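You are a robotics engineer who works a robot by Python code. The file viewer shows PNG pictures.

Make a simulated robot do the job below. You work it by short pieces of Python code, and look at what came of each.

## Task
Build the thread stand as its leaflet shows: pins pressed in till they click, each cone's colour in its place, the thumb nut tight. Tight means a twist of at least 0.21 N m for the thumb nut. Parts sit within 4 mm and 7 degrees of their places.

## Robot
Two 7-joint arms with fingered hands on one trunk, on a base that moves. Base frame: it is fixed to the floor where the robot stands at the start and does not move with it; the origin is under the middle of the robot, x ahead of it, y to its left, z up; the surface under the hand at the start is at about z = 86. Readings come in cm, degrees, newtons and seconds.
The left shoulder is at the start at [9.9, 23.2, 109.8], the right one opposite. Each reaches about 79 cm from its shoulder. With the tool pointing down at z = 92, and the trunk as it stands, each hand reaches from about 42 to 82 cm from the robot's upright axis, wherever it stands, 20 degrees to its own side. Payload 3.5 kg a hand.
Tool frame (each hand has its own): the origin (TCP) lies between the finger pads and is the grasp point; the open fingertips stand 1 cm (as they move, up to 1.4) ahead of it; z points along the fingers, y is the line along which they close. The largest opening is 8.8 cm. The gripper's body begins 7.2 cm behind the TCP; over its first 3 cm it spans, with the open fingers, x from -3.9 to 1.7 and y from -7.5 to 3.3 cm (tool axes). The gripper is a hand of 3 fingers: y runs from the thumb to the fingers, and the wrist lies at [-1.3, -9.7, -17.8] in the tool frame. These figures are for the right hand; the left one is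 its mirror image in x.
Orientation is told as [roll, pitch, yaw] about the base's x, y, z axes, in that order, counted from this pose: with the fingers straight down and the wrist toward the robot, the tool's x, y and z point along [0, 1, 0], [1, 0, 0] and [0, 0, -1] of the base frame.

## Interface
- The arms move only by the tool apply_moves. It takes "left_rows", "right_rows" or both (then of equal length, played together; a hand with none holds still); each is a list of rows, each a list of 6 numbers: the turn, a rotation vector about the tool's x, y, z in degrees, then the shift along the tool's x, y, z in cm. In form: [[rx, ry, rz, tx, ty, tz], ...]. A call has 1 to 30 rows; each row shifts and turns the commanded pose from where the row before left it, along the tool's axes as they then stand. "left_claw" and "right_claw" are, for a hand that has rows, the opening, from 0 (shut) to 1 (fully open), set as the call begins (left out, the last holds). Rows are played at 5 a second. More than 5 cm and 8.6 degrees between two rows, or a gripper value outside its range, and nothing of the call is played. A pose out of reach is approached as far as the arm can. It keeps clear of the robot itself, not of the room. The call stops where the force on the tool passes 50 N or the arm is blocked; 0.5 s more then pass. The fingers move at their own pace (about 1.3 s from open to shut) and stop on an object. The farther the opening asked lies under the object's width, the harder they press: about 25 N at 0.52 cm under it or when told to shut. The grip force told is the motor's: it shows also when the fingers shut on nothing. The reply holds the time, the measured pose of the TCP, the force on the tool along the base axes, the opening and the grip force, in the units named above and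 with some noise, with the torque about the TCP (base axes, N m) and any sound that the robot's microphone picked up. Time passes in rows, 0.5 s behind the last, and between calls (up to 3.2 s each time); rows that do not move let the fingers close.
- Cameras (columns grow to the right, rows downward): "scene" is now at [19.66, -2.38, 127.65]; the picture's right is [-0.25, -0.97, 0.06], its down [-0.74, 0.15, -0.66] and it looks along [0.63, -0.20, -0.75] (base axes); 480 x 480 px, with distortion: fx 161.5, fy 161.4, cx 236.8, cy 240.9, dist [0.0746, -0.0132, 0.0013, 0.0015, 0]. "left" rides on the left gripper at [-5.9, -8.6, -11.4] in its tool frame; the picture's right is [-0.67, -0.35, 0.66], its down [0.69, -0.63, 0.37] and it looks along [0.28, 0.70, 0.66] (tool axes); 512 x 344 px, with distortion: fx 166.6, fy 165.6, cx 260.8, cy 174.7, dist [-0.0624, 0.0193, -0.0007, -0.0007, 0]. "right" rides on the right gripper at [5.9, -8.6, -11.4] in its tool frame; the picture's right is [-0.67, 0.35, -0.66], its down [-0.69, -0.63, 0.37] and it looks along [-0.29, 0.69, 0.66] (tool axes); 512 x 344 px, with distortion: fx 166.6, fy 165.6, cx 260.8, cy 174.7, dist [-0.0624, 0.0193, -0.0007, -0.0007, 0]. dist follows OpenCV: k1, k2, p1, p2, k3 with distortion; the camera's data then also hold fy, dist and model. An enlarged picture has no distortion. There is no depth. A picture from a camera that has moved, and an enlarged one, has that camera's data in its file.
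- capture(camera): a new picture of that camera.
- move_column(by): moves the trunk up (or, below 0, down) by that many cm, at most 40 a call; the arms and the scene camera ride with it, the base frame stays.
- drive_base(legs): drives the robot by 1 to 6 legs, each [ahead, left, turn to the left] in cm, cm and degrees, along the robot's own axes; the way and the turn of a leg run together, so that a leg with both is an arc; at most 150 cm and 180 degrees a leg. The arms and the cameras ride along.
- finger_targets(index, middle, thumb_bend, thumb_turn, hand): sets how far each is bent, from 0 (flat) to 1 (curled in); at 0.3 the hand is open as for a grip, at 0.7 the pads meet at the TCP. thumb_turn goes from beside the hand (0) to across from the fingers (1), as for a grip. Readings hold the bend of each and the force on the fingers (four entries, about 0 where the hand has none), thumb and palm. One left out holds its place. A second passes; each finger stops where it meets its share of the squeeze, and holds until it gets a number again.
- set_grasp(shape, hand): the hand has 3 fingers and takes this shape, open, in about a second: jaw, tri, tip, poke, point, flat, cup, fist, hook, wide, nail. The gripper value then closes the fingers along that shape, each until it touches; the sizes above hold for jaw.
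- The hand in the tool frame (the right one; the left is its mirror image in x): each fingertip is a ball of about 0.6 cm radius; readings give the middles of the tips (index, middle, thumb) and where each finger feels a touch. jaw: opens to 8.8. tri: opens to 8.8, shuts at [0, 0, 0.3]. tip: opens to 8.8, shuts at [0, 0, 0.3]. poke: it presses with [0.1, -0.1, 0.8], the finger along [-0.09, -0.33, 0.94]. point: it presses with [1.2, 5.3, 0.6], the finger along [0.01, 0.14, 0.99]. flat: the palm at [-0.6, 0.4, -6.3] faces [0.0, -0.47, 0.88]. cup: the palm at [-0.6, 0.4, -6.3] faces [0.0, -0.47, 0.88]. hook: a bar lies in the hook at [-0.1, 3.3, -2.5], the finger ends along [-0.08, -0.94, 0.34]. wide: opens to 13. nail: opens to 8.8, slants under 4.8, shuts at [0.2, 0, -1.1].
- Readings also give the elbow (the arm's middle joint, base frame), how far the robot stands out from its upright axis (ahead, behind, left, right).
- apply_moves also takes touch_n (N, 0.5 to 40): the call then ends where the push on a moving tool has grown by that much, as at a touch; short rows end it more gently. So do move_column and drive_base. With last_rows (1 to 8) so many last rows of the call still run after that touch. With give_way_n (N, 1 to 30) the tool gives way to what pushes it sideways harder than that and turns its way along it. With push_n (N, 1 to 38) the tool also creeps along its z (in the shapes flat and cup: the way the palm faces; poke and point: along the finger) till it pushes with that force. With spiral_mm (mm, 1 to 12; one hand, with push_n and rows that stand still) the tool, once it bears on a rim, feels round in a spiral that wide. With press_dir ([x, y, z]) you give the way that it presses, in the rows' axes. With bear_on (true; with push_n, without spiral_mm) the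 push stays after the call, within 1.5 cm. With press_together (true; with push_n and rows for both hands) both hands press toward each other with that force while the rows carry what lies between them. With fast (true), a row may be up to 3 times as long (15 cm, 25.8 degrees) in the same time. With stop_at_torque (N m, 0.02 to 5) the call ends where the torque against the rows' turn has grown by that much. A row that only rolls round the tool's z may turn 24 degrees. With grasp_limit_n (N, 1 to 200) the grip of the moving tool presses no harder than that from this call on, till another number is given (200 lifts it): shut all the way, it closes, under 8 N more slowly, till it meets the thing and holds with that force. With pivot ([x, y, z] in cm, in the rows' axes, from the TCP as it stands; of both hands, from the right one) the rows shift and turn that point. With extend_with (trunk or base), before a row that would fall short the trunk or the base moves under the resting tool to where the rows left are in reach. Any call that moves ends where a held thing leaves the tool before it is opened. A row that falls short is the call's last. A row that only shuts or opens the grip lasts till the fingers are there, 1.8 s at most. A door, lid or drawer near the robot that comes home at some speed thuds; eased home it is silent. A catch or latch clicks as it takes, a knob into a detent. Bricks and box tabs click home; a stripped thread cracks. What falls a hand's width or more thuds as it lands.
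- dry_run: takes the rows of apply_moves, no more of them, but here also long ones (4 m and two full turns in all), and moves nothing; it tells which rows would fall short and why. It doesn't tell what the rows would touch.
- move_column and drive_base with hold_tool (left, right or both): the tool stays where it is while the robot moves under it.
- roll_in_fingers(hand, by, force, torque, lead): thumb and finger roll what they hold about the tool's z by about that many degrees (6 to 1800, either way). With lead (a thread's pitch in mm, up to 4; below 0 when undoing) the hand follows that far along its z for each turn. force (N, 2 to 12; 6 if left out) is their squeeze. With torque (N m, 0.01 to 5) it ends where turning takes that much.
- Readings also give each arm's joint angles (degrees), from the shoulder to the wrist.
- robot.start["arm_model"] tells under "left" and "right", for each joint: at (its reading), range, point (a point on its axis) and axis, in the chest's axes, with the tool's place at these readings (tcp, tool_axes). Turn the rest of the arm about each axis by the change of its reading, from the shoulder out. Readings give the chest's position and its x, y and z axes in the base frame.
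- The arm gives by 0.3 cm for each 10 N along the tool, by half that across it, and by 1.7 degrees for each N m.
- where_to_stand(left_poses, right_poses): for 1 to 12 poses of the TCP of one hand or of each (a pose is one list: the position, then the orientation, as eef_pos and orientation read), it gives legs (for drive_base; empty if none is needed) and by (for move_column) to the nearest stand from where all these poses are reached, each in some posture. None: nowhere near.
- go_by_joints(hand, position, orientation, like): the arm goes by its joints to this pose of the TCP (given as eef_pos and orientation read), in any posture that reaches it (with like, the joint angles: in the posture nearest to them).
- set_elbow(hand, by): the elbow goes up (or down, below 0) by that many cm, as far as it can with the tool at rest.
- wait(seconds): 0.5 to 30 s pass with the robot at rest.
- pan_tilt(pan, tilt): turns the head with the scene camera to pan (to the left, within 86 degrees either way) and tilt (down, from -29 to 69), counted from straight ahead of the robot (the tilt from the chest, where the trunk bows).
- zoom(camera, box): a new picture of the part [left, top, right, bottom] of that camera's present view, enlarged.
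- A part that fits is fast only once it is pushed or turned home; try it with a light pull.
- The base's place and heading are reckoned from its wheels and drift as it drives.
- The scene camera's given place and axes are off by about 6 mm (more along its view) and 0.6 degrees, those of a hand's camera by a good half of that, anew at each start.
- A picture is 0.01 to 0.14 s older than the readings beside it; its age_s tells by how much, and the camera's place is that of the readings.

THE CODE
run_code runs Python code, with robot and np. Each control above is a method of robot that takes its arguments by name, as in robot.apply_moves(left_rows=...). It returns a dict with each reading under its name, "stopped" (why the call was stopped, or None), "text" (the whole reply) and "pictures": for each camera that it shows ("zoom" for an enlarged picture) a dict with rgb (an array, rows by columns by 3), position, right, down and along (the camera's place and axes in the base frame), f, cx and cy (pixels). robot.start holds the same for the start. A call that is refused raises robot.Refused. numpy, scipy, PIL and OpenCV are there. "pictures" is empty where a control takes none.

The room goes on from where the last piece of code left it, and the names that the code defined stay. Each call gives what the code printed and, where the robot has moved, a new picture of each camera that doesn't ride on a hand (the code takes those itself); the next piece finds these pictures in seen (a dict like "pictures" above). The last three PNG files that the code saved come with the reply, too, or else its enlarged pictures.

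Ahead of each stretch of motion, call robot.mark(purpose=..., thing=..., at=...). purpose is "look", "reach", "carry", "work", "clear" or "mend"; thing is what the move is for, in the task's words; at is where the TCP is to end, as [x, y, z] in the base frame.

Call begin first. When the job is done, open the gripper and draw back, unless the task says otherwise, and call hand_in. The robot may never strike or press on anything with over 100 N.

Request:
begin()

```text
The code runs in /workdir/runs/start0.
clock: 0.0
left_eef_pos: [48.16, 15.66, 113.47]
left_orientation: [-0.1, 0.1, 0.1]
left_force: [-0.5, 0.2, -0.6]
left_moment: [-0.04, -0.02, -0.02]
left_finger_gap: 8.77
left_finger_force: 0.1
left_shape: jaw
left_bend: [0.3, 0.3, 0.3, 0.97]
left_finger forces: [0.0, 0.1, 0.0, 0.0, 0.0, 0.1]
left_fingertips: [[-0.49, 4.9, 0.18], [0.88, 4.96, 0.31], [0.01, -4.97, 0.12]]
left_joint angles: [116.1, 72.7, -59.5, 115.9, 126.9, -117.1, 109.2]
left_elbow: [29.53, 42.8, 121.92]
right_eef_pos: [47.6, -29.56, 118.84]
right_orientation: [0.1, 0.2, -0.1]
right_force: [0.2, -0.3, 0.3]
right_moment: [0.02, 0.03, 0.01]
right_finger_gap: 8.75
right_finger_force: 0.0
right_shape: jaw
right_bend: [0.3, 0.3, 0.3, 0.97]
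right_finger forces: [0.1, 0.1, 0.0, 0.0, 0.1, 0.0]
right_fingertips: [[0.44, 4.95, 0.27], [-0.86, 5.0, 0.27], [-0.01, -5.0, 0.14]]
right_joint angles: [122.2, 93.4, -65.1, 107.5, -119.5, 112.3, -172.4]
right_elbow: [20.54, -48.46, 122.6]
trunk travel left (down, up): [-16.4, 29.0]
robot x, y, heading: [0.0, 0.13, -0.2]
stands out: [54.5, 23.2, 49.1, 55.5]
chest position: [3.99, 0.01, 108.36]
chest axes: [[0.9746, 0.0001, -0.2237], [0.0, 1.0, 0.0004], [0.2237, -0.0004, 0.9746]]
head pan, tilt: [-14.7, 36.3]
at 0 s; pictures: scene
```

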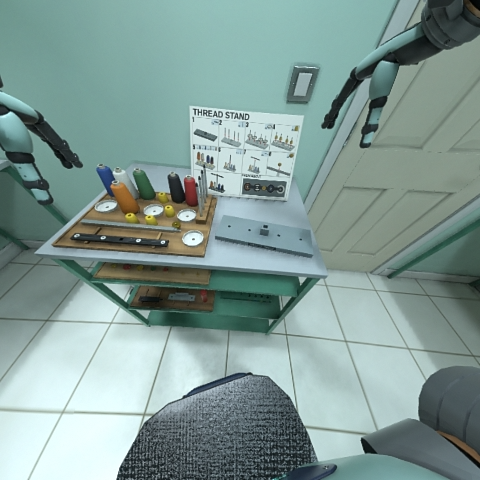

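```python
from PIL import Image
import os
def save(p,name):
    Image.fromarray(p['rgb']).save(name)
print(robot.start.keys())
r=robot.zoom(camera='scene',box=[185,98,310,208])
print(r['text'])
z=r['pictures']['zoom']
print({k:v for k,v in z.items() if k!='rgb'}, z['rgb'].shape)
save(z,'leaf.png')
r=robot.zoom(camera='scene',box=[45,150,225,270]); save(r['pictures']['zoom'],'tray.png')
r=robot.zoom(camera='scene',box=[205,190,325,280]); save(r['pictures']['zoom'],'base.png')
```

```text
dict_keys(['stopped', 'text', 'clock', 'left_eef_pos', 'left_orientation', 'left_force', 'left_moment', 'left_finger_gap', 'left_finger_force', 'left_shape', 'left_bend', 'left_finger forces', 'left_fingertips', 'left_joint angles', 'left_elbow', 'right_eef_pos', 'right_orientation', 'right_force', 'right_moment', 'right_finger_gap', 'right_finger_force', 'right_shape', 'right_bend', 'right_finger forces', 'right_fingertips', 'right_joint angles', 'right_elbow', 'trunk travel left (down, up)', 'robot x, y, heading', 'stands out', 'chest position', 'chest axes', 'head pan, tilt', 'pictures', 'arm_model'])
3.89 times; it has an f, cx and cy of its own
{'position': array([ 19.66,  -2.38, 127.65]), 'right': array([-0.2467, -0.9675,  0.0562]), 'down': array([-0.7387,  0.1502, -0.6571]), 'along': array([ 0.6273, -0.2036, -0.7517]), 'f': 629.0, 'cx': 199.9, 'cy': 569.7, 'age_s': 0.049} (480, 480, 3)
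at 0 s; pictures: leaf.png, tray.png, base.png
```

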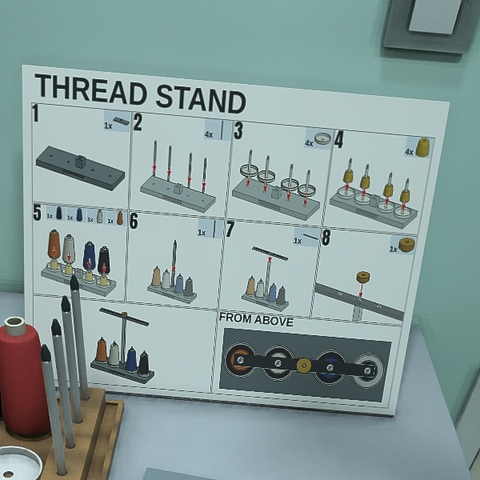

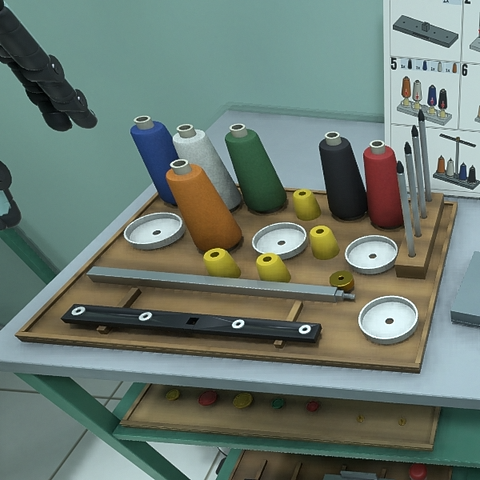

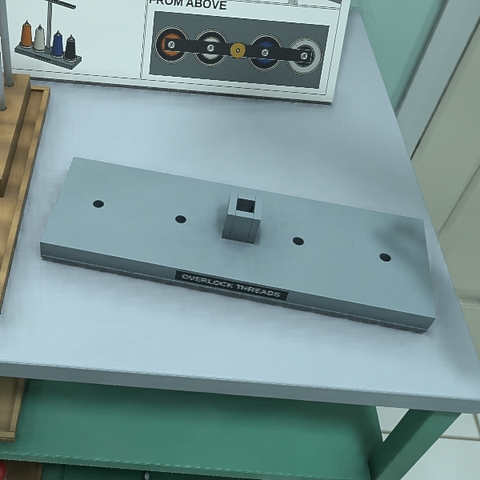

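```python
def zz(box,name,cam='scene',scale=2):
    r=robot.zoom(camera=cam,box=box); z=r['pictures']['zoom']
    im=Image.fromarray(z['rgb']); 
    if scale!=1: im=im.resize((im.width*scale,im.height*scale),Image.LANCZOS)
    im.save(name); return z
a=zz([190,112,250,172],'a.png'); b=zz([243,114,303,174],'b.png'); c=zz([236,150,296,210],'c.png')
```

```text
at 0 s; pictures: a.png, b.png, c.png
```

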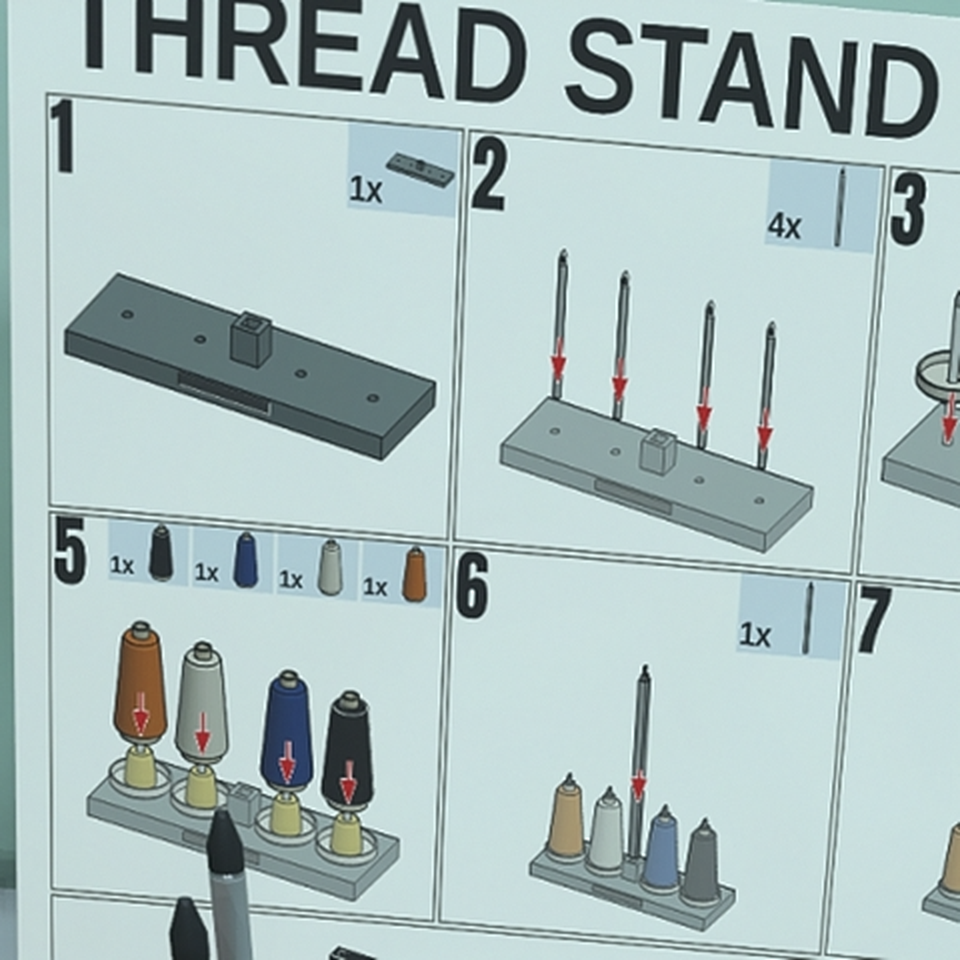

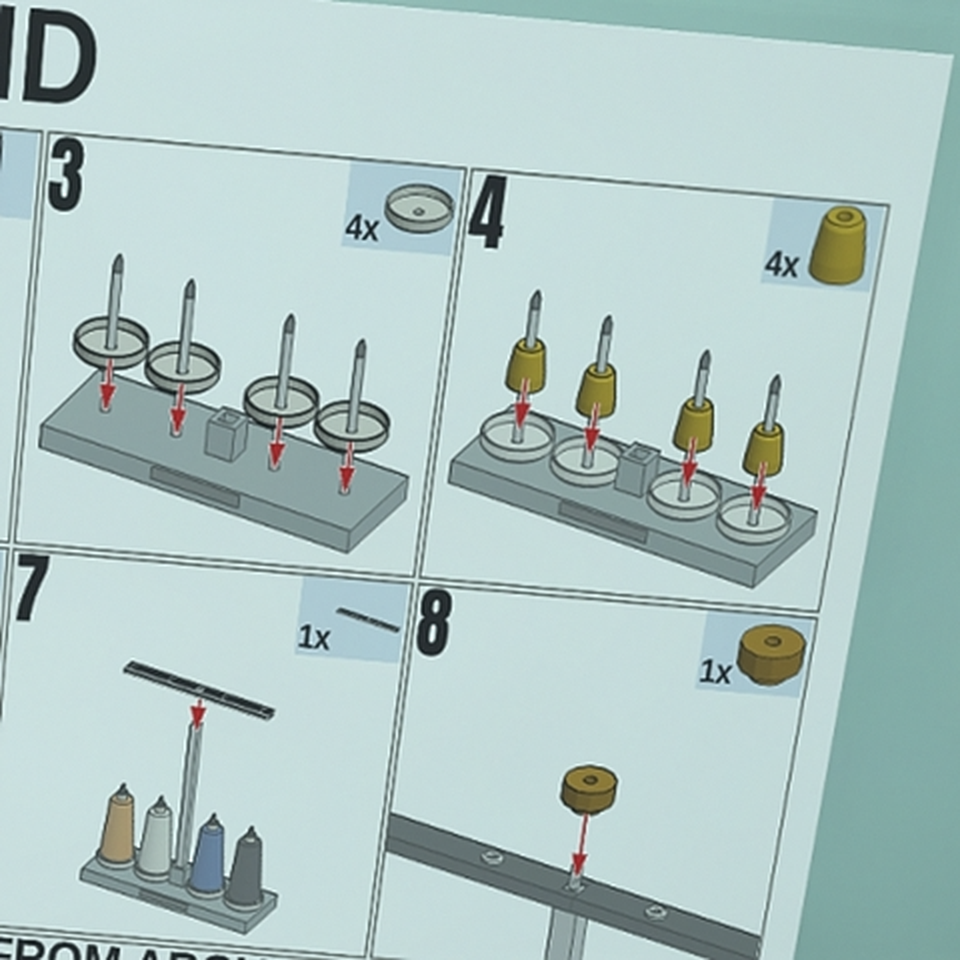

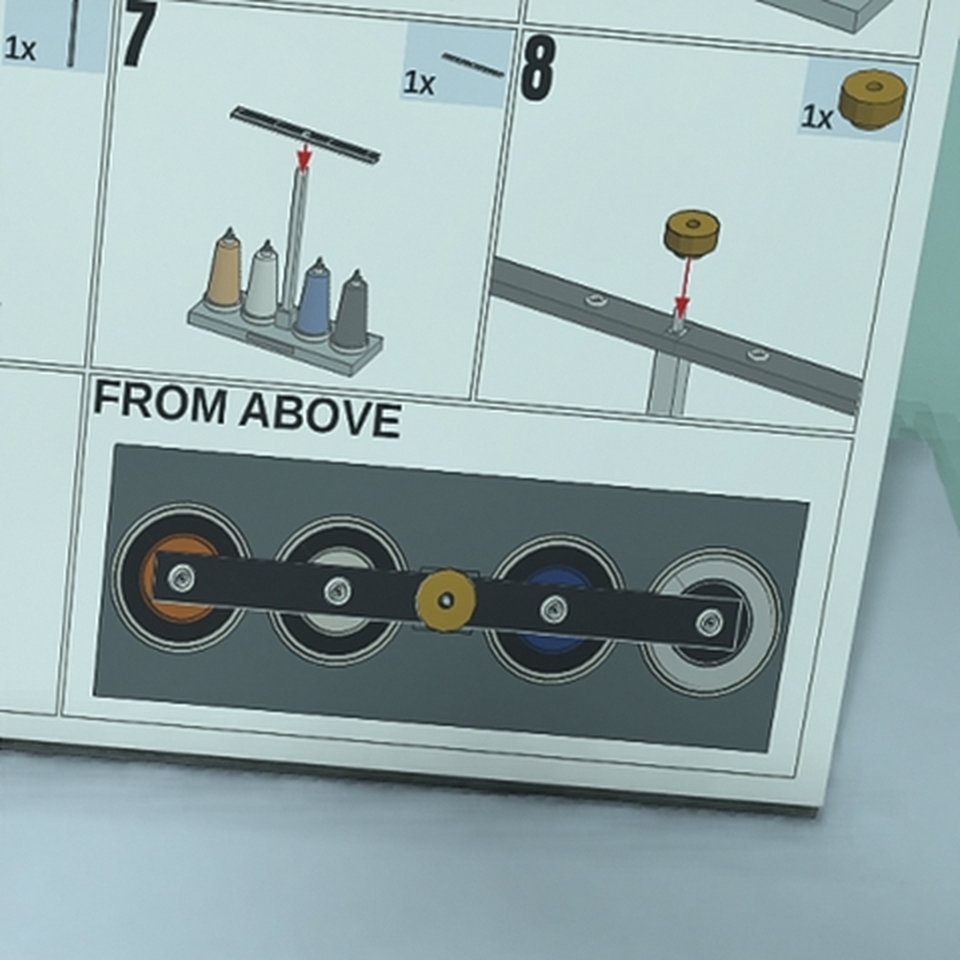

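```python
L0=robot.capture(camera='left')['pictures']['left']; R0=robot.capture(camera='right')['pictures']['right']
Image.fromarray(L0['rgb']).resize((1024,688),Image.LANCZOS).save('l.png');Image.fromarray(R0['rgb']).resize((1024,688),Image.LANCZOS).save('r.png')
for p in (L0,R0): print({k:v for k,v in p.items() if k!='rgb'})
print(robot.start['arm_model'])
print({k:v for k,v in robot.start['pictures']['scene'].items() if k!='rgb'})
a=zz([185,155,245,215],'a.png')
```

```text
{'position': array([ 39.64,   9.87, 124.79]), 'right': array([-0.3484, -0.6711, -0.6543]), 'down': array([-0.6304,  0.6844, -0.3663]), 'along': array([ 0.6938,  0.2848, -0.6615]), 'f': 166.6, 'cx': 260.8, 'cy': 174.7, 'fy': 165.6, 'dist': array([-0.0624,  0.0193, -0.0007, -0.0007,  0.    ]), 'model': 'radial', 'age_s': 0.049}
{'position': array([ 39.05, -23.62, 130.41]), 'right': array([ 0.3496, -0.6707,  0.6542]), 'down': array([-0.6302, -0.685 , -0.3655]), 'along': array([ 0.6933, -0.2845, -0.6621]), 'f': 166.6, 'cx': 260.8, 'cy': 174.7, 'fy': 165.6, 'dist': array([-0.0624,  0.0193, -0.0007, -0.0007,  0.    ]), 'model': 'radial', 'age_s': 0.052}
{'left': {'at': [116.11, 72.75, -59.47, 115.91, 126.87, -117.13, 109.24], 'range': [[-66.0, 170.0], [-23.0, 147.0], [-147.0, 147.0], [2.0, 144.0], [-164.0, 164.0], [-164.0, 164.0], [-172.0, 172.0]], 'point': [[3.61, 17.35, 0.05], [5.39, 23.24, 2.79], [9.96, 29.7, 7.16], [21.82, 42.76, 19.05], [25.03, 35.19, 23.99], [27.93, 17.01, 30.24], [32.15, 17.01, 26.71]], 'axis': [[0.0009, -0.9555, -0.2951], [-0.4431, -0.2649, 0.8564], [-0.5062, -0.7145, -0.483], [0.7575, -0.1007, -0.645], [-0.1496, 0.935, -0.3216], [-0.9086, 0.2844, -0.306], [-0.7667, 0.0001, 0.642]], 'slides': [False, False, False, False, False, False, False], 'tcp': [41.39, 15.74, 15.11], 'tool_axes':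 [[-0.0008, 1.0, -0.0011], [0.9742, 0.001, 0.2259], [0.2259, -0.0009, -0.9742]]}, 'right': {'at': [122.24, 93.39, -65.08, 107.48, -119.47, 112.26, -172.43], 'range': [[-66.0, 170.0], [-23.0, 147.0], [-147.0, 147.0], [2.0, 144.0], [-164.0, 164.0], [-164.0, 164.0], [-172.0, 172.0]], 'point': [[3.61, -17.25, 0.07], [5.28, -23.09, 2.99], [7.09, -31.13, 6.69], [12.8, -48.59, 17.43], [17.77, -44.27, 24.4], [26.2, -30.71, 35.49], [30.42, -30.71, 31.96]], 'axis': [[-0.0011, -0.9552, 0.2959], [0.5362, -0.2504, -0.8061], [0.2002, -0.89, 0.4096], [-0.8318, 0.0665, 0.5511], [0.4337, 0.6976, 0.5704], [0.31, 0.8584, -0.4087], [0.7665, 0.0001, -0.6422]], 'slides': [False, False, False, False, False, False, False], 'tcp': [39.65, -29.44, 20.35], 'tool_axes': [[-0.0001, 1.0, 0.0], [0.9742, 0.0001, 0.2257], [0.2257, 0.0001, -0.9742]]}}
{'position': array([ 19.66,  -2.38, 127.65]), 'right': array([-0.2467, -0.9675,  0.0562]), 'down': array([-0.7387,  0.1502, -0.6571]), 'along': array([ 0.6273, -0.2036, -0.7517]), 'f': 161.5, 'cx': 236.8, 'cy': 240.9, 'fy': 161.4, 'dist': array([ 0.0746, -0.0132,  0.0013,  0.0015,  0.    ]), 'model': 'radial', 'age_s': 0.049}
at 0 s; pictures: l.png, r.png, a.png
```

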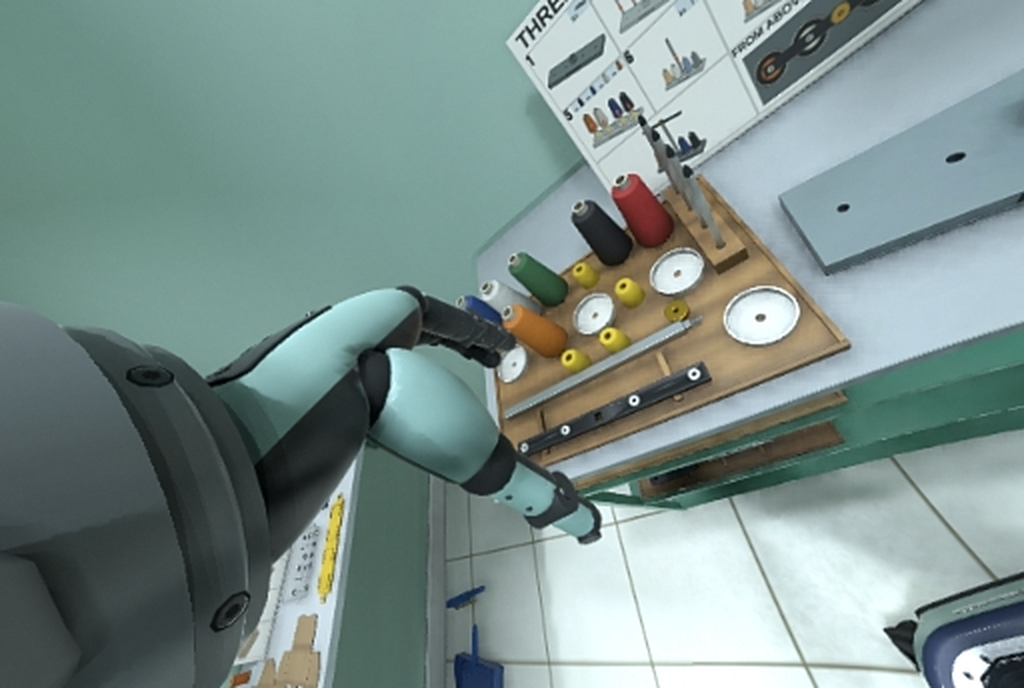

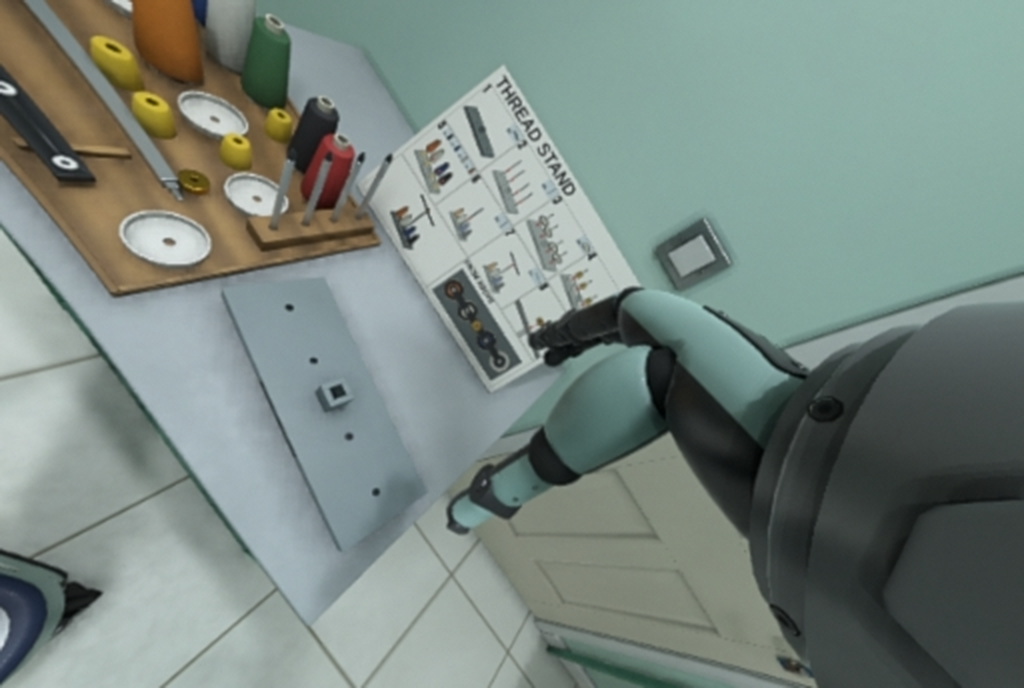

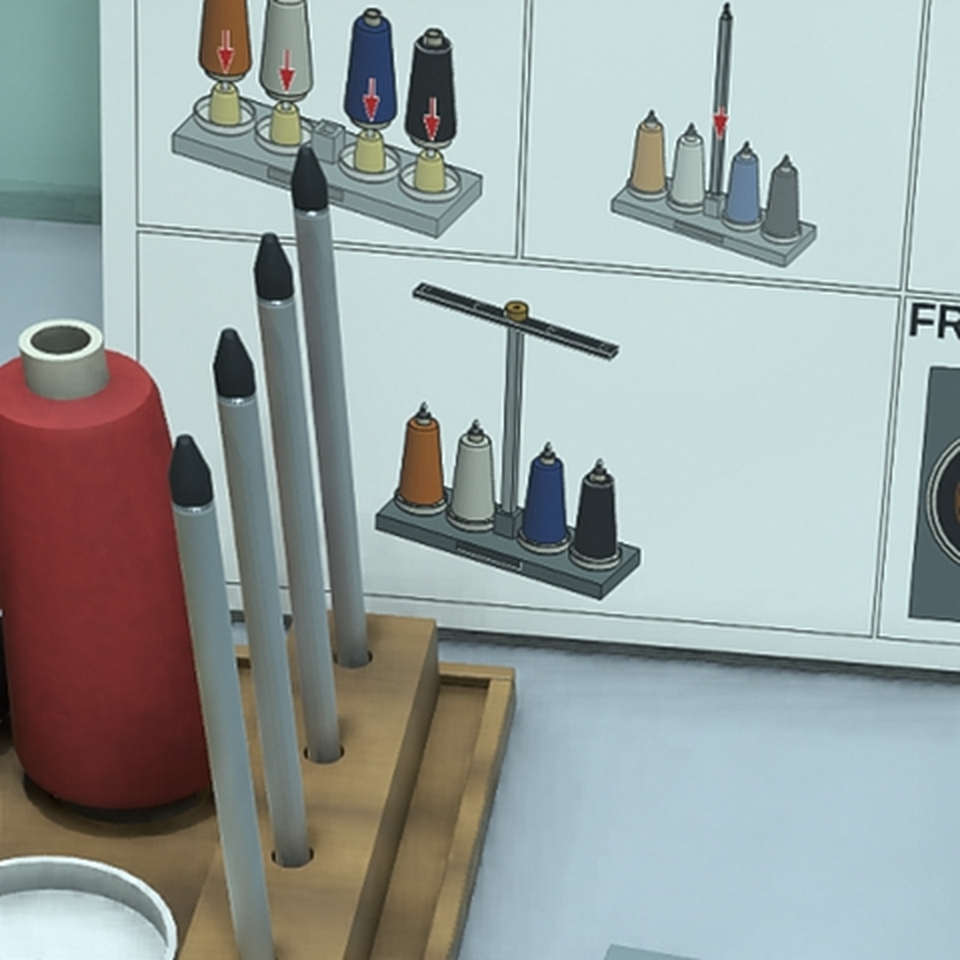

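```python
import cv2, pickle
from scipy.spatial.transform import Rotation as Rot
from scipy.optimize import least_squares
np.set_printoptions(precision=2,suppress=True,linewidth=150)
def camR(p): return np.array([p['right'],p['down'],p['along']])
def Kd(p):
    K=np.array([[p['f'],0,p['cx']],[0,p.get('fy',p['f']),p['cy']],[0,0,1.]]); d=np.array(p.get('dist',np.zeros(5)),float); return K,d
def ray(p,u,v):
    K,d=Kd(p); x=cv2.undistortPointsIter(np.array([[[u,v]]],float),K,d,None,None,(3,100,1e-9))[0,0]
    w=camR(p).T@np.array([x[0],x[1],1]); return np.array(p['position'],float),w/np.linalg.norm(w)
def proj(p,X):
    K,d=Kd(p); X=np.atleast_2d(np.array(X,float)); Y=(X-p['position'])@camR(p).T
    o=cv2.projectPoints(Y,np.zeros(3),np.zeros(3),K,d)[0][:,0]; return o if len(o)>1 else o[0]
def onz(p,u,v,z):
    o,w=ray(p,u,v); return o+w*(z-o[2])/w[2]
def tri(obs):
    A=np.zeros((3,3));b=np.zeros(3); rs=[ray(*o) for o in obs]
    for o,w in rs:
        M=np.eye(3)-np.outer(w,w);A+=M;b+=M@o
    X=np.linalg.solve(A,b); return X,[round(float(np.linalg.norm(np.cross(X-o,w))),2) for o,w in rs]
def up(z,s):
    # picture scaled by s with its own intrinsics
    q=dict(z); im=Image.fromarray(z['rgb']); q['rgb']=np.array(im.resize((int(im.width*s),int(im.height*s)),Image.LANCZOS))
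    q['f']=z['f']*s; q['cx']=(z['cx']+.5)*s-.5; q['cy']=(z['cy']+.5)*s-.5
    if 'fy' in z: q['fy']=z['fy']*s
    return q
def Z(cam,box,name=None,s=2):
    z=up(robot.zoom(camera=cam,box=[int(round(b)) for b in box])['pictures']['zoom'],s)
    if name: save(z,name)
    return z
sb=Z('scene',[210,185,320,295],'a.png')
lb=Z('left',[380,20,512,152],'b.png')
rb=Z('right',[90,130,240,280],'c.png')
print(sb['rgb'].shape,lb['rgb'].shape,rb['rgb'].shape)
for p in (sb,lb,rb): print({k:v for k,v in p.items() if k!='rgb'})
```

```text
(960, 960, 3) (692, 1024, 3) (692, 1024, 3)
{'position': array([ 19.66,  -2.38, 127.65]), 'right': array([-0.25, -0.97,  0.06]), 'down': array([-0.74,  0.15, -0.66]), 'along': array([ 0.63, -0.2 , -0.75]), 'f': 1421.8, 'cx': 239.1, 'cy': 488.5, 'age_s': 0.049}
{'position': array([ 39.64,   9.87, 124.79]), 'right': array([-0.35, -0.67, -0.65]), 'down': array([-0.63,  0.68, -0.37]), 'along': array([ 0.69,  0.28, -0.66]), 'f': 821.6, 'cx': -331.9, 'cy': 807.1, 'age_s': 0.049}
{'position': array([ 39.05, -23.62, 130.41]), 'right': array([ 0.35, -0.67,  0.65]), 'down': array([-0.63, -0.69, -0.37]), 'along': array([ 0.69, -0.28, -0.66]), 'f': 725.4, 'cx': 948.7, 'cy': 204.9, 'age_s': 0.052}
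at 0 s; pictures: a.png, b.png, c.png
```

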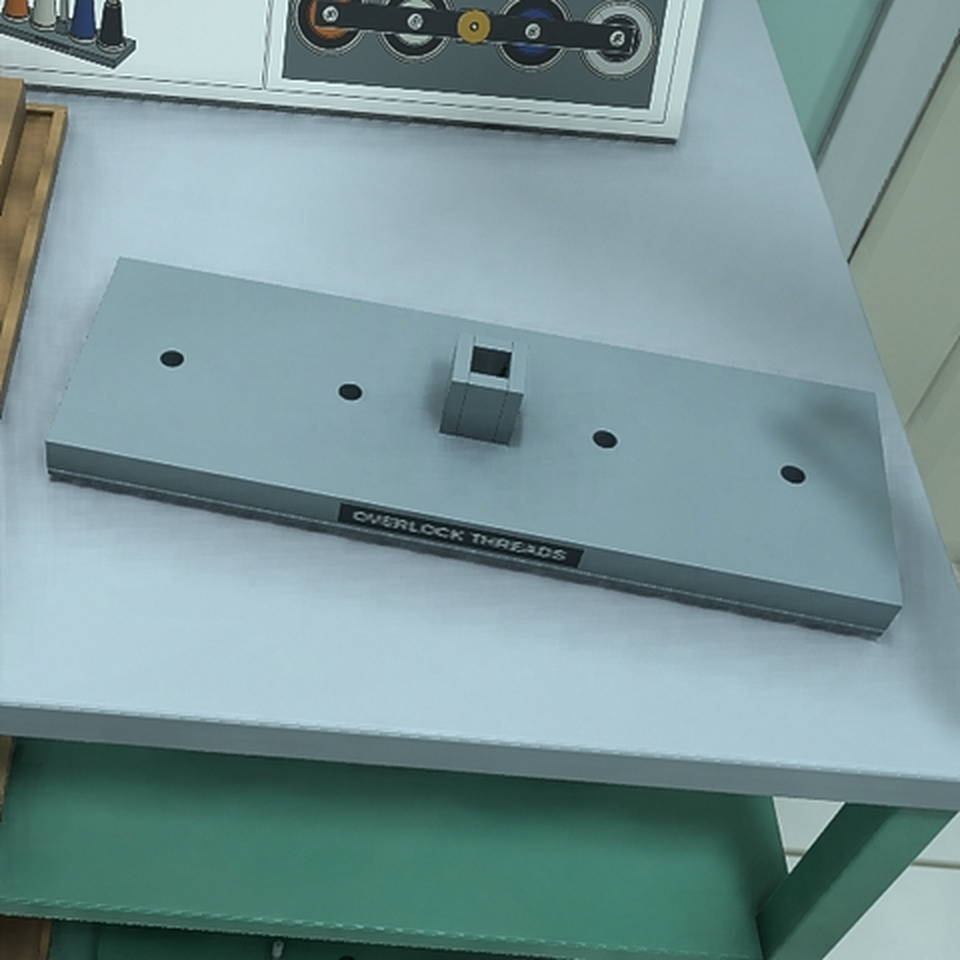

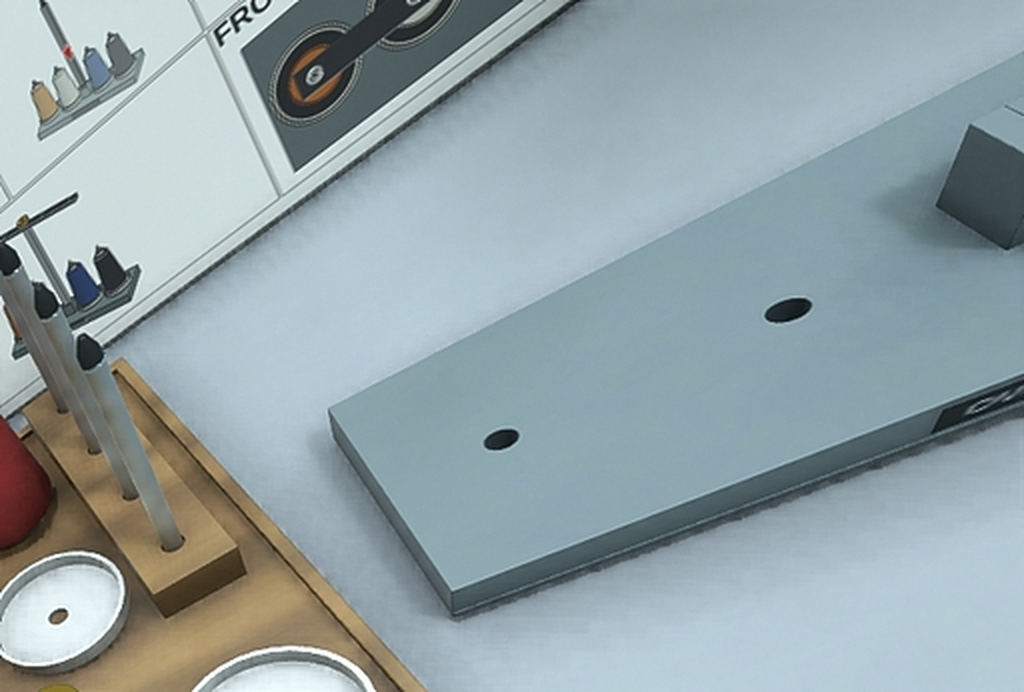

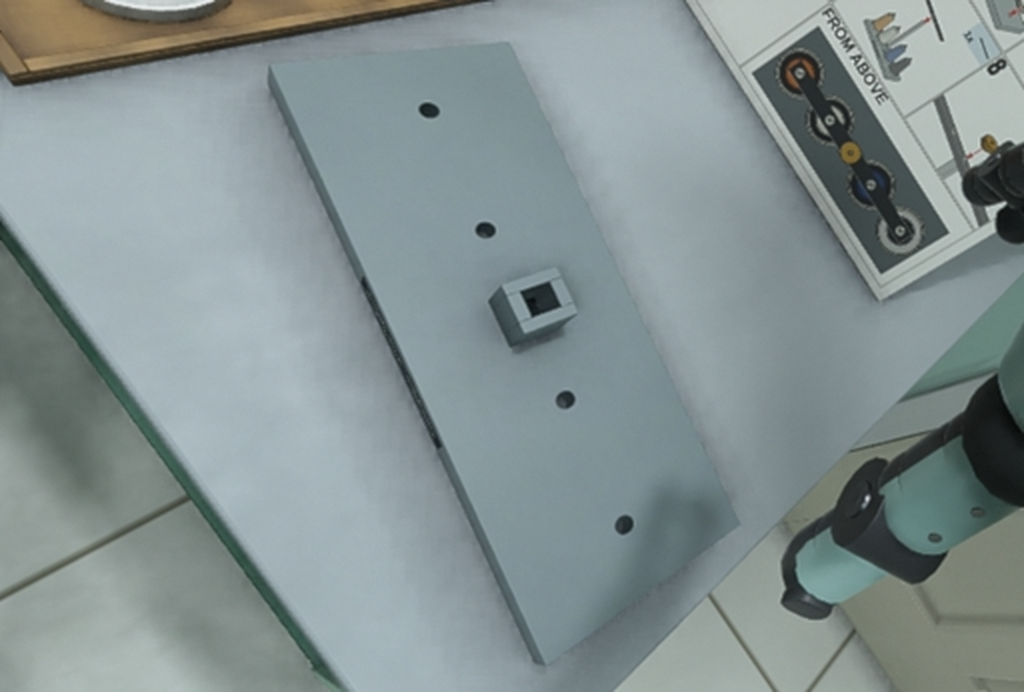

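```python
def blob(p,u,v,r=25,dark=True):
    g=p['rgb'].astype(float).mean(2); u0,v0=int(u-r),int(v-r); w=g[max(v0,0):v0+2*r,max(u0,0):u0+2*r]; u0=max(u0,0); v0=max(v0,0)
    c=np.median(g[int(v)-2:int(v)+3,int(u)-2:int(u)+3]); bg=np.median(np.r_[w[0],w[-1],w[:,0],w[:,-1]]); t=(c+bg)/2
    m=(w<t) if c<bg else (w>t)
    n,lab=cv2.connectedComponents(m.astype(np.uint8)); k=lab[int(v)-v0,int(u)-u0]
    cs=cv2.findContours((lab==k).astype(np.uint8),cv2.RETR_EXTERNAL,cv2.CHAIN_APPROX_NONE)[0]
    e=cv2.fitEllipse(cv2.convexHull(max(cs,key=len))) if len(cv2.convexHull(max(cs,key=len)))>4 else None
    M=cv2.moments(cv2.convexHull(max(cs,key=len)))
    return (M['m10']/M['m00']+u0,M['m01']/M['m00']+v0),e[1] if e else None
H={}
H['h1']=[(sb,*blob(sb,171,358)[0]),(lb,*blob(lb,501,439,35)[0]),(rb,*blob(rb,429,110)[0])]
H['h2']=[(sb,*blob(sb,350,392)[0]),(lb,*blob(lb,788,310,40)[0]),(rb,*blob(rb,485,230)[0])]
H['h3']=[(sb,*blob(sb,604,439)[0]),(rb,*blob(rb,565,400)[0])]
H['h4']=[(sb,*blob(sb,792,474)[0]),(rb,*blob(rb,624,524)[0])]
H['cFL']=[(sb,46,441),(lb,452,592),(rb,270,67)]
H['cBL']=[(sb,120,257),(lb,329,409),(rb,510,42)]
H['cFR']=[(sb,901,605),(rb,545,664)]
H['cBR']=[(sb,875,393),(rb,739,523)]
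H['sock']=[(sb,491,361),(rb,540,299)]
for k,v in H.items(): print(k,*tri(v),[np.round(o[1:],1) for o in v])
print(blob(sb,350,392))
st=Z('scene',[135,160,225,250],'a.png')
lt=Z('left',[300,50,400,170],'b.png')
rt=Z('right',[75,40,200,135],'c.png')
```

```text
h1 [ 59.51 -12.29  88.2 ] [0.29, 0.21, 0.18] [array([171.7, 358.4]), array([501. , 439.1]), array([428.6, 110. ])]
h2 [ 56.33 -18.78  88.27] [0.29, 0.21, 0.18] [array([349.9, 391.6]), array([788., 310.]), array([485.2, 229.6])]
h3 [ 52.19 -27.84  88.05] [0.18, 0.18] [array([604.5, 439.1]), array([565. , 399.3])]
h4 [ 49.01 -34.35  88.07] [0.18, 0.18] [array([792.7, 474.2]), array([623.9, 524.5])]
cFL [56.19 -6.72 87.97] [0.33, 0.24, 0.21] [array([ 46, 441]), array([452, 592]), array([270,  67])]
cBL [ 66.08 -11.5   88.08] [0.32, 0.26, 0.19] [array([120, 257]), array([329, 409]), array([510,  42])]
cFR [ 42.53 -35.13  88.02] [0.16, 0.16] [array([901, 605]), array([545, 664])]
cBR [ 52.33 -39.85  88.19] [0.13, 0.13] [array([875, 393]), array([739, 523])]
sock [ 54.35 -23.33  91.01] [0.19, 0.19] [array([491, 361]), array([540, 299])]
((349.9142512077295, 391.61654589371983), (16.03199005126953, 23.199993133544922))
at 0 s; pictures: a.png, b.png, c.png
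```

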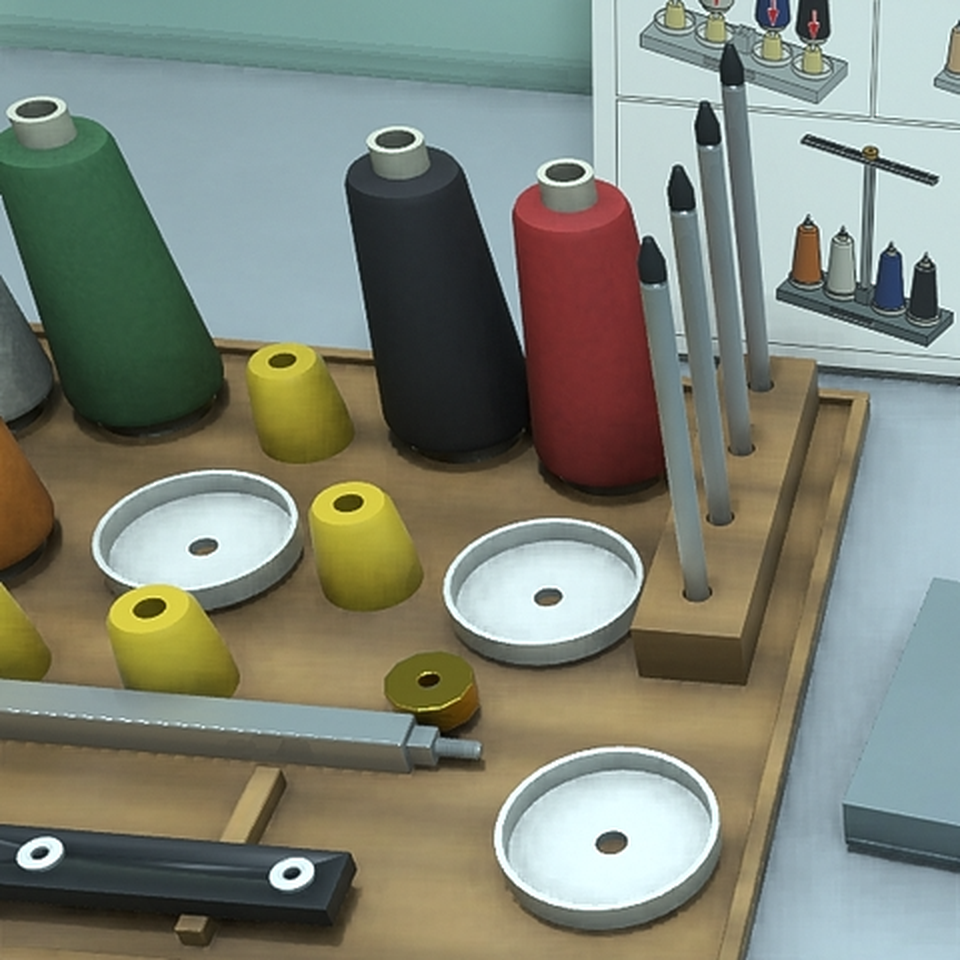

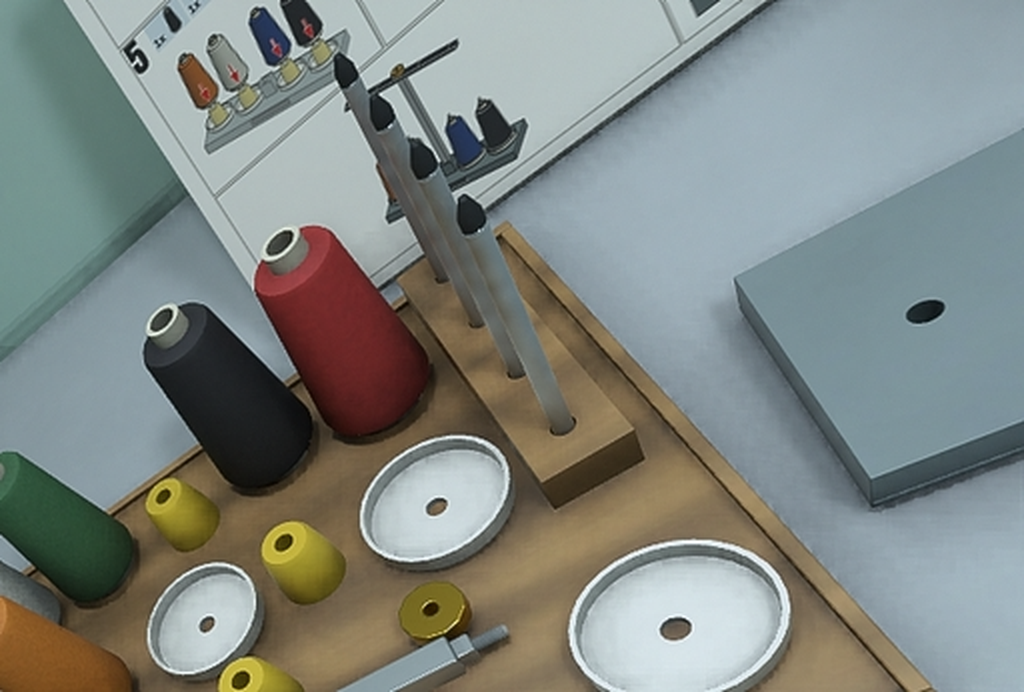

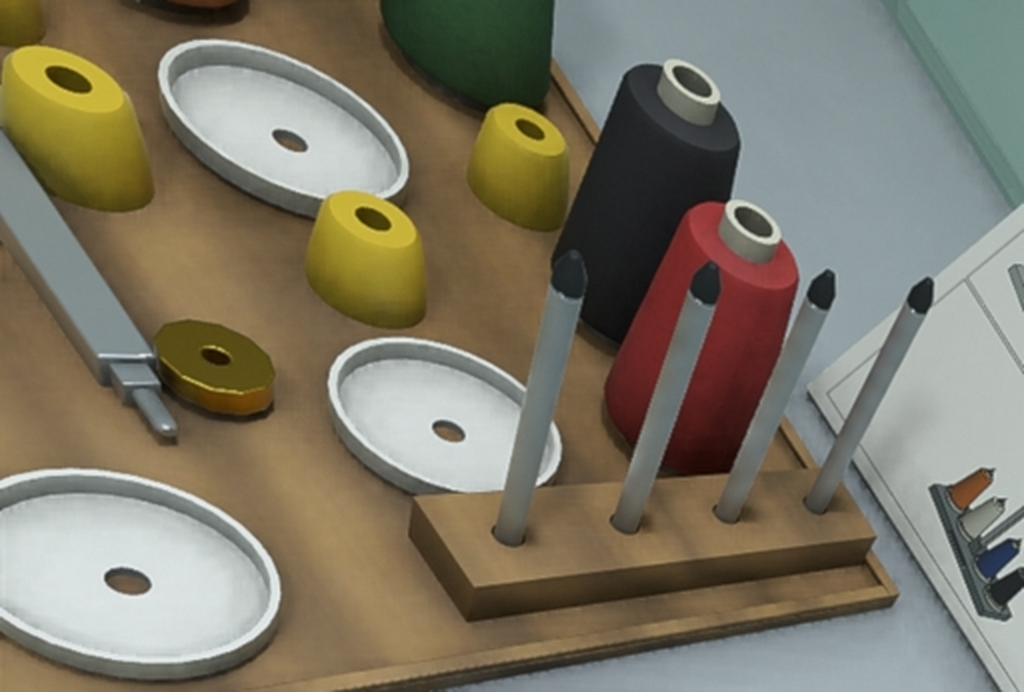

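```python
st2=Z('scene',[50,155,160,265],'a.png')
lt2=Z('left',[220,125,360,235],'b.png')
rt2=Z('right',[0,0,150,100],'c.png')
```

```text
at 0 s; pictures: a.png, b.png, c.png
```

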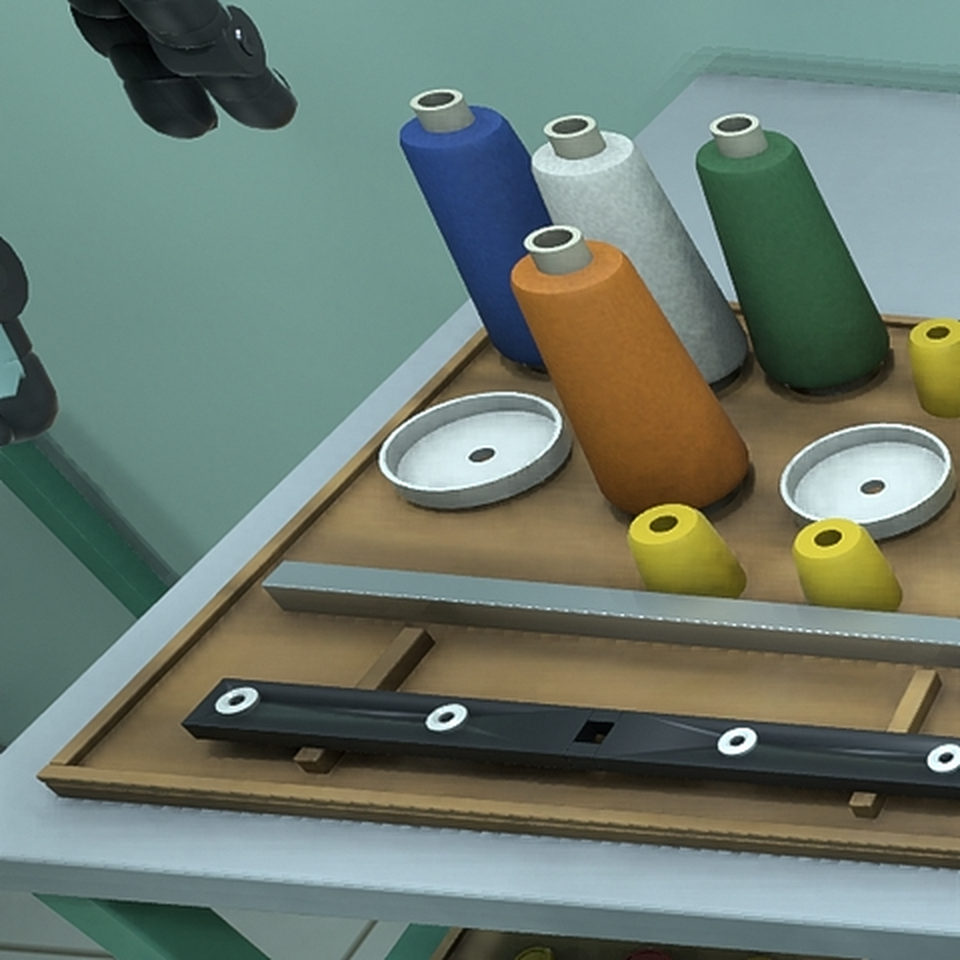

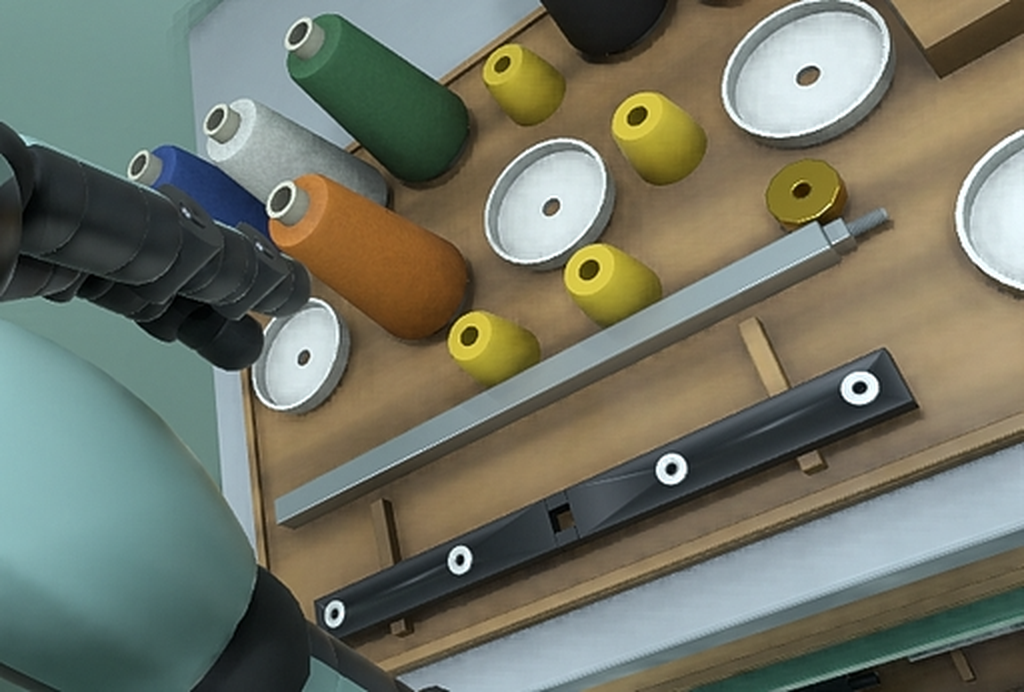

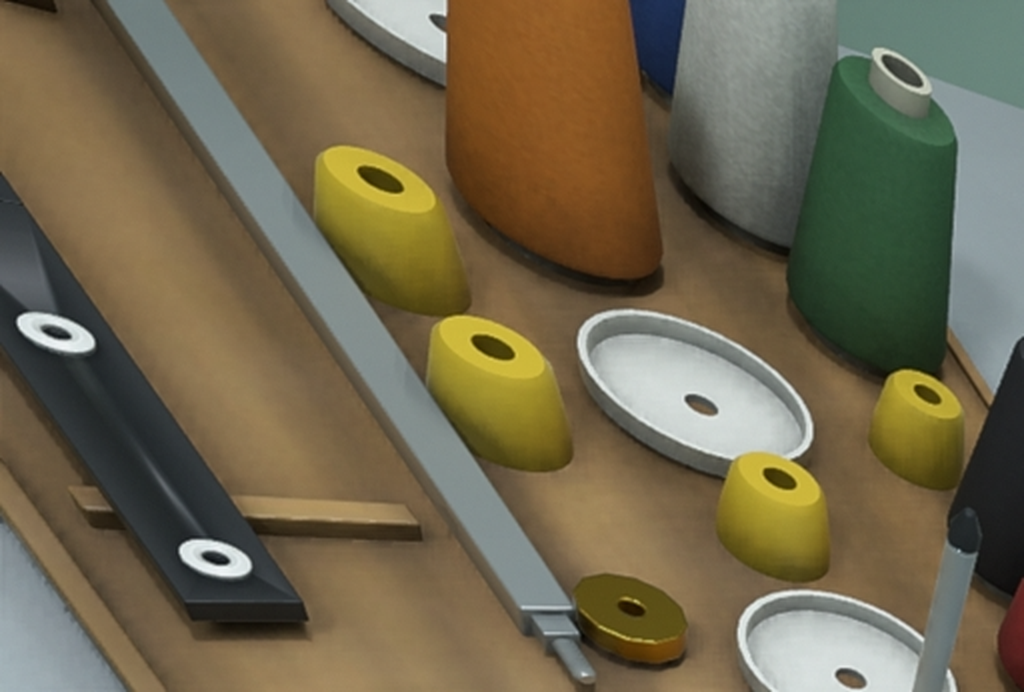

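```python
def B(p,u,v,r=22):
    try: return (p,*blob(p,u,v,r)[0])
    except Exception as e: print('fail',u,v); return (p,u,v)
H['dishA']=[B(st,611,842,28),B(lt,676,628,28),B(rt,128,580,36)]
H['dishB']=[B(st,548,597,26),B(lt,437,507),B(rt,449,431,28)]
H['dishC']=[B(st,203,546,26),B(lt,207,624),B(rt,290,140,28)]
H['dishD']=[B(st2,481,455),B(lt2,304,358)]
H['ad1']=[B(st,283,360,20),B(lt,163,496,13),B(rt,530,129,20)]
H['ad2']=[B(st,348,502,22),B(lt,284,543,15),B(rt,373,218,25)]
H['ad3']=[B(st,149,608,24),B(lt2,589,269,17),B(rt2,493,347,28)]
H['ad4']=[B(st2,663,524,22),B(lt2,469,335,16),B(rt2,380,179,30)]
H['nut']=[(st,428,680),(lt,431,608),(rt,215,355)]
H['black']=[(st,396,139),(lt,163,319),(rt,691,80)]
H['red']=[(st,566,172),(lt,281,243),(rt,753,222)]
H['green']=[(st2,735,124),(lt2,300,34),(rt2,901,71)]
H['white']=[(st2,570,127),(lt2,217,120)]
H['blue']=[(st2,436,100),(lt2,140,164)]
H['orange']=[(st2,553,238),(lt2,283,199)]
H['p1t']=[(st,648,239),(lt,464,197),(rt,573,254)]
H['p2t']=[(st,678,168),(lt,415,142),(rt,711,265)]
H['p3t']=[(st,705,103),(lt,375,95),(rt,828,272)]
H['p4t']=[(st,730,46),(lt,339,56),(rt,928,280)]
H['p1b']=[(st,696,594),(lt,563,426),(rt,510,536)]
H['p2b']=[(st,720,517),(rt,627,524)]
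H['p3b']=[(st,741,449),(rt,728,513)]
H['p4b']=[(st,761,385),(rt,818,505)]
H['e1']=[(st2,236,700),(lt2,334,613)]
H['e2']=[(st2,446,717),(lt2,459,559)]
H['e3']=[(st2,737,741),(lt2,671,468),(rt2,56,332)]
H['e4']=[(st,291,874),(lt2,860,387),(rt2,215,558)]
H['barc']=[(st2,595,732),(lt2,561,517)]
H['mtip']=[(st,481,751),(lt,507,631),(rt,168,431)]
H['mshF']=[(st,405,745),(lt2,831,248),(rt2,521,607)]
H['mshB']=[(st,414,714),(lt2,817,221),(rt2,571,606)]
H['mendF']=[(st2,263,586),(lt2,279,521)]
H['mendB']=[(st2,284,561),(lt2,277,500)]
H['trayBR']=[(st,869,394),(lt,506,221),(rt,897,594)]
H['blkFR']=[(st,740,636),(lt,634,429),(rt,470,588)]
H['blkFL']=[(st,632,629),(lt,541,483),(rt,415,497)]
for k,v in H.items(): print(k,*tri(v))
```

```text
h1 [ 59.51 -12.29  88.2 ] [0.29, 0.21, 0.18]
h2 [ 56.33 -18.78  88.27] [0.29, 0.21, 0.18]
h3 [ 52.19 -27.84  88.05] [0.18, 0.18]
h4 [ 49.01 -34.35  88.07] [0.18, 0.18]
cFL [56.19 -6.72 87.97] [0.33, 0.24, 0.21]
cBL [ 66.08 -11.5   88.08] [0.32, 0.26, 0.19]
cFR [ 42.53 -35.13  88.02] [0.16, 0.16]
cBR [ 52.33 -39.85  88.19] [0.13, 0.13]
sock [ 54.35 -23.33  91.01] [0.19, 0.19]
dishA [56.89  0.37 87.01] [0.29, 0.24, 0.19]
dishB [68.71  1.61 87.  ] [0.33, 0.23, 0.19]
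dishC [73.58 13.12 86.94] [0.36, 0.27, 0.19]
dishD [75.95 27.61 89.13] [0.11, 0.11]
ad1 [80.18  9.95 89.84] [0.39, 0.25, 0.2]
ad2 [71.29  7.53 89.84] [0.34, 0.23, 0.18]
ad3 [66.96 13.42 89.83] [0.31, 0.24, 0.18]
ad4 [68.88 19.38 89.83] [0.33, 0.26, 0.18]
nut [64.    5.41 88.11] [0.3, 0.23, 0.17]
black [79.61  4.1  98.12] [0.34, 0.21, 0.17]
red [76.69 -1.26 98.08] [0.34, 0.2, 0.18]
green [83.29 15.57 98.04] [0.41, 0.28, 0.18]
white [80.88 20.77 99.69] [0.19, 0.19]
blue [ 82.69  25.39 100.21] [0.13, 0.13]
orange [72.98 19.92 99.55] [0.13, 0.13]
p1t [ 65.96  -3.41 101.59] [0.26, 0.15, 0.15]
p2t [ 69.79  -4.62 101.6 ] [0.27, 0.1, 0.18]
p3t [ 73.56  -5.84 101.66] [0.29, 0.14, 0.18]
p4t [ 77.43  -7.05 101.6 ] [0.31, 0.15, 0.18]
p1b [65.96 -3.4  88.69] [0.34, 0.23, 0.2]
p2b [70.1  -4.58 88.62] [0.25, 0.25]
p3b [73.97 -5.78 88.62] [0.23, 0.23]
p4b [77.85 -7.03 88.63] [0.25, 0.25]
e1 [62.38 31.65 89.84] [0.04, 0.04]
e2 [60.47 25.14 89.62] [0.07, 0.07]
e3 [58.48 16.17 88.3 ] [0.27, 0.25, 0.17]
e4 [56.27  9.25 88.31] [0.27, 0.23, 0.18]
barc [59.11 20.54 89.31] [0.09, 0.09]
mtip [61.31  4.07 87.23] [0.3, 0.3, 0.18]
mshF [61.38  6.28 87.91] [0.24, 0.28, 0.14]
mshB [62.55  5.91 88.05] [0.28, 0.25, 0.16]
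mendF [68.48 32.66 89.67] [0.01, 0.01]
mendB [69.14 31.96 90.16] [0.02, 0.02]
trayBR [ 78.75 -11.34  87.04] [0.35, 0.14, 0.24]
blkFR [63.35 -4.51 88.86] [0.33, 0.17, 0.22]
blkFL [64.61 -1.1  88.67] [0.29, 0.23, 0.16]
at 0 s; pictures: none, as the robot has not moved
```

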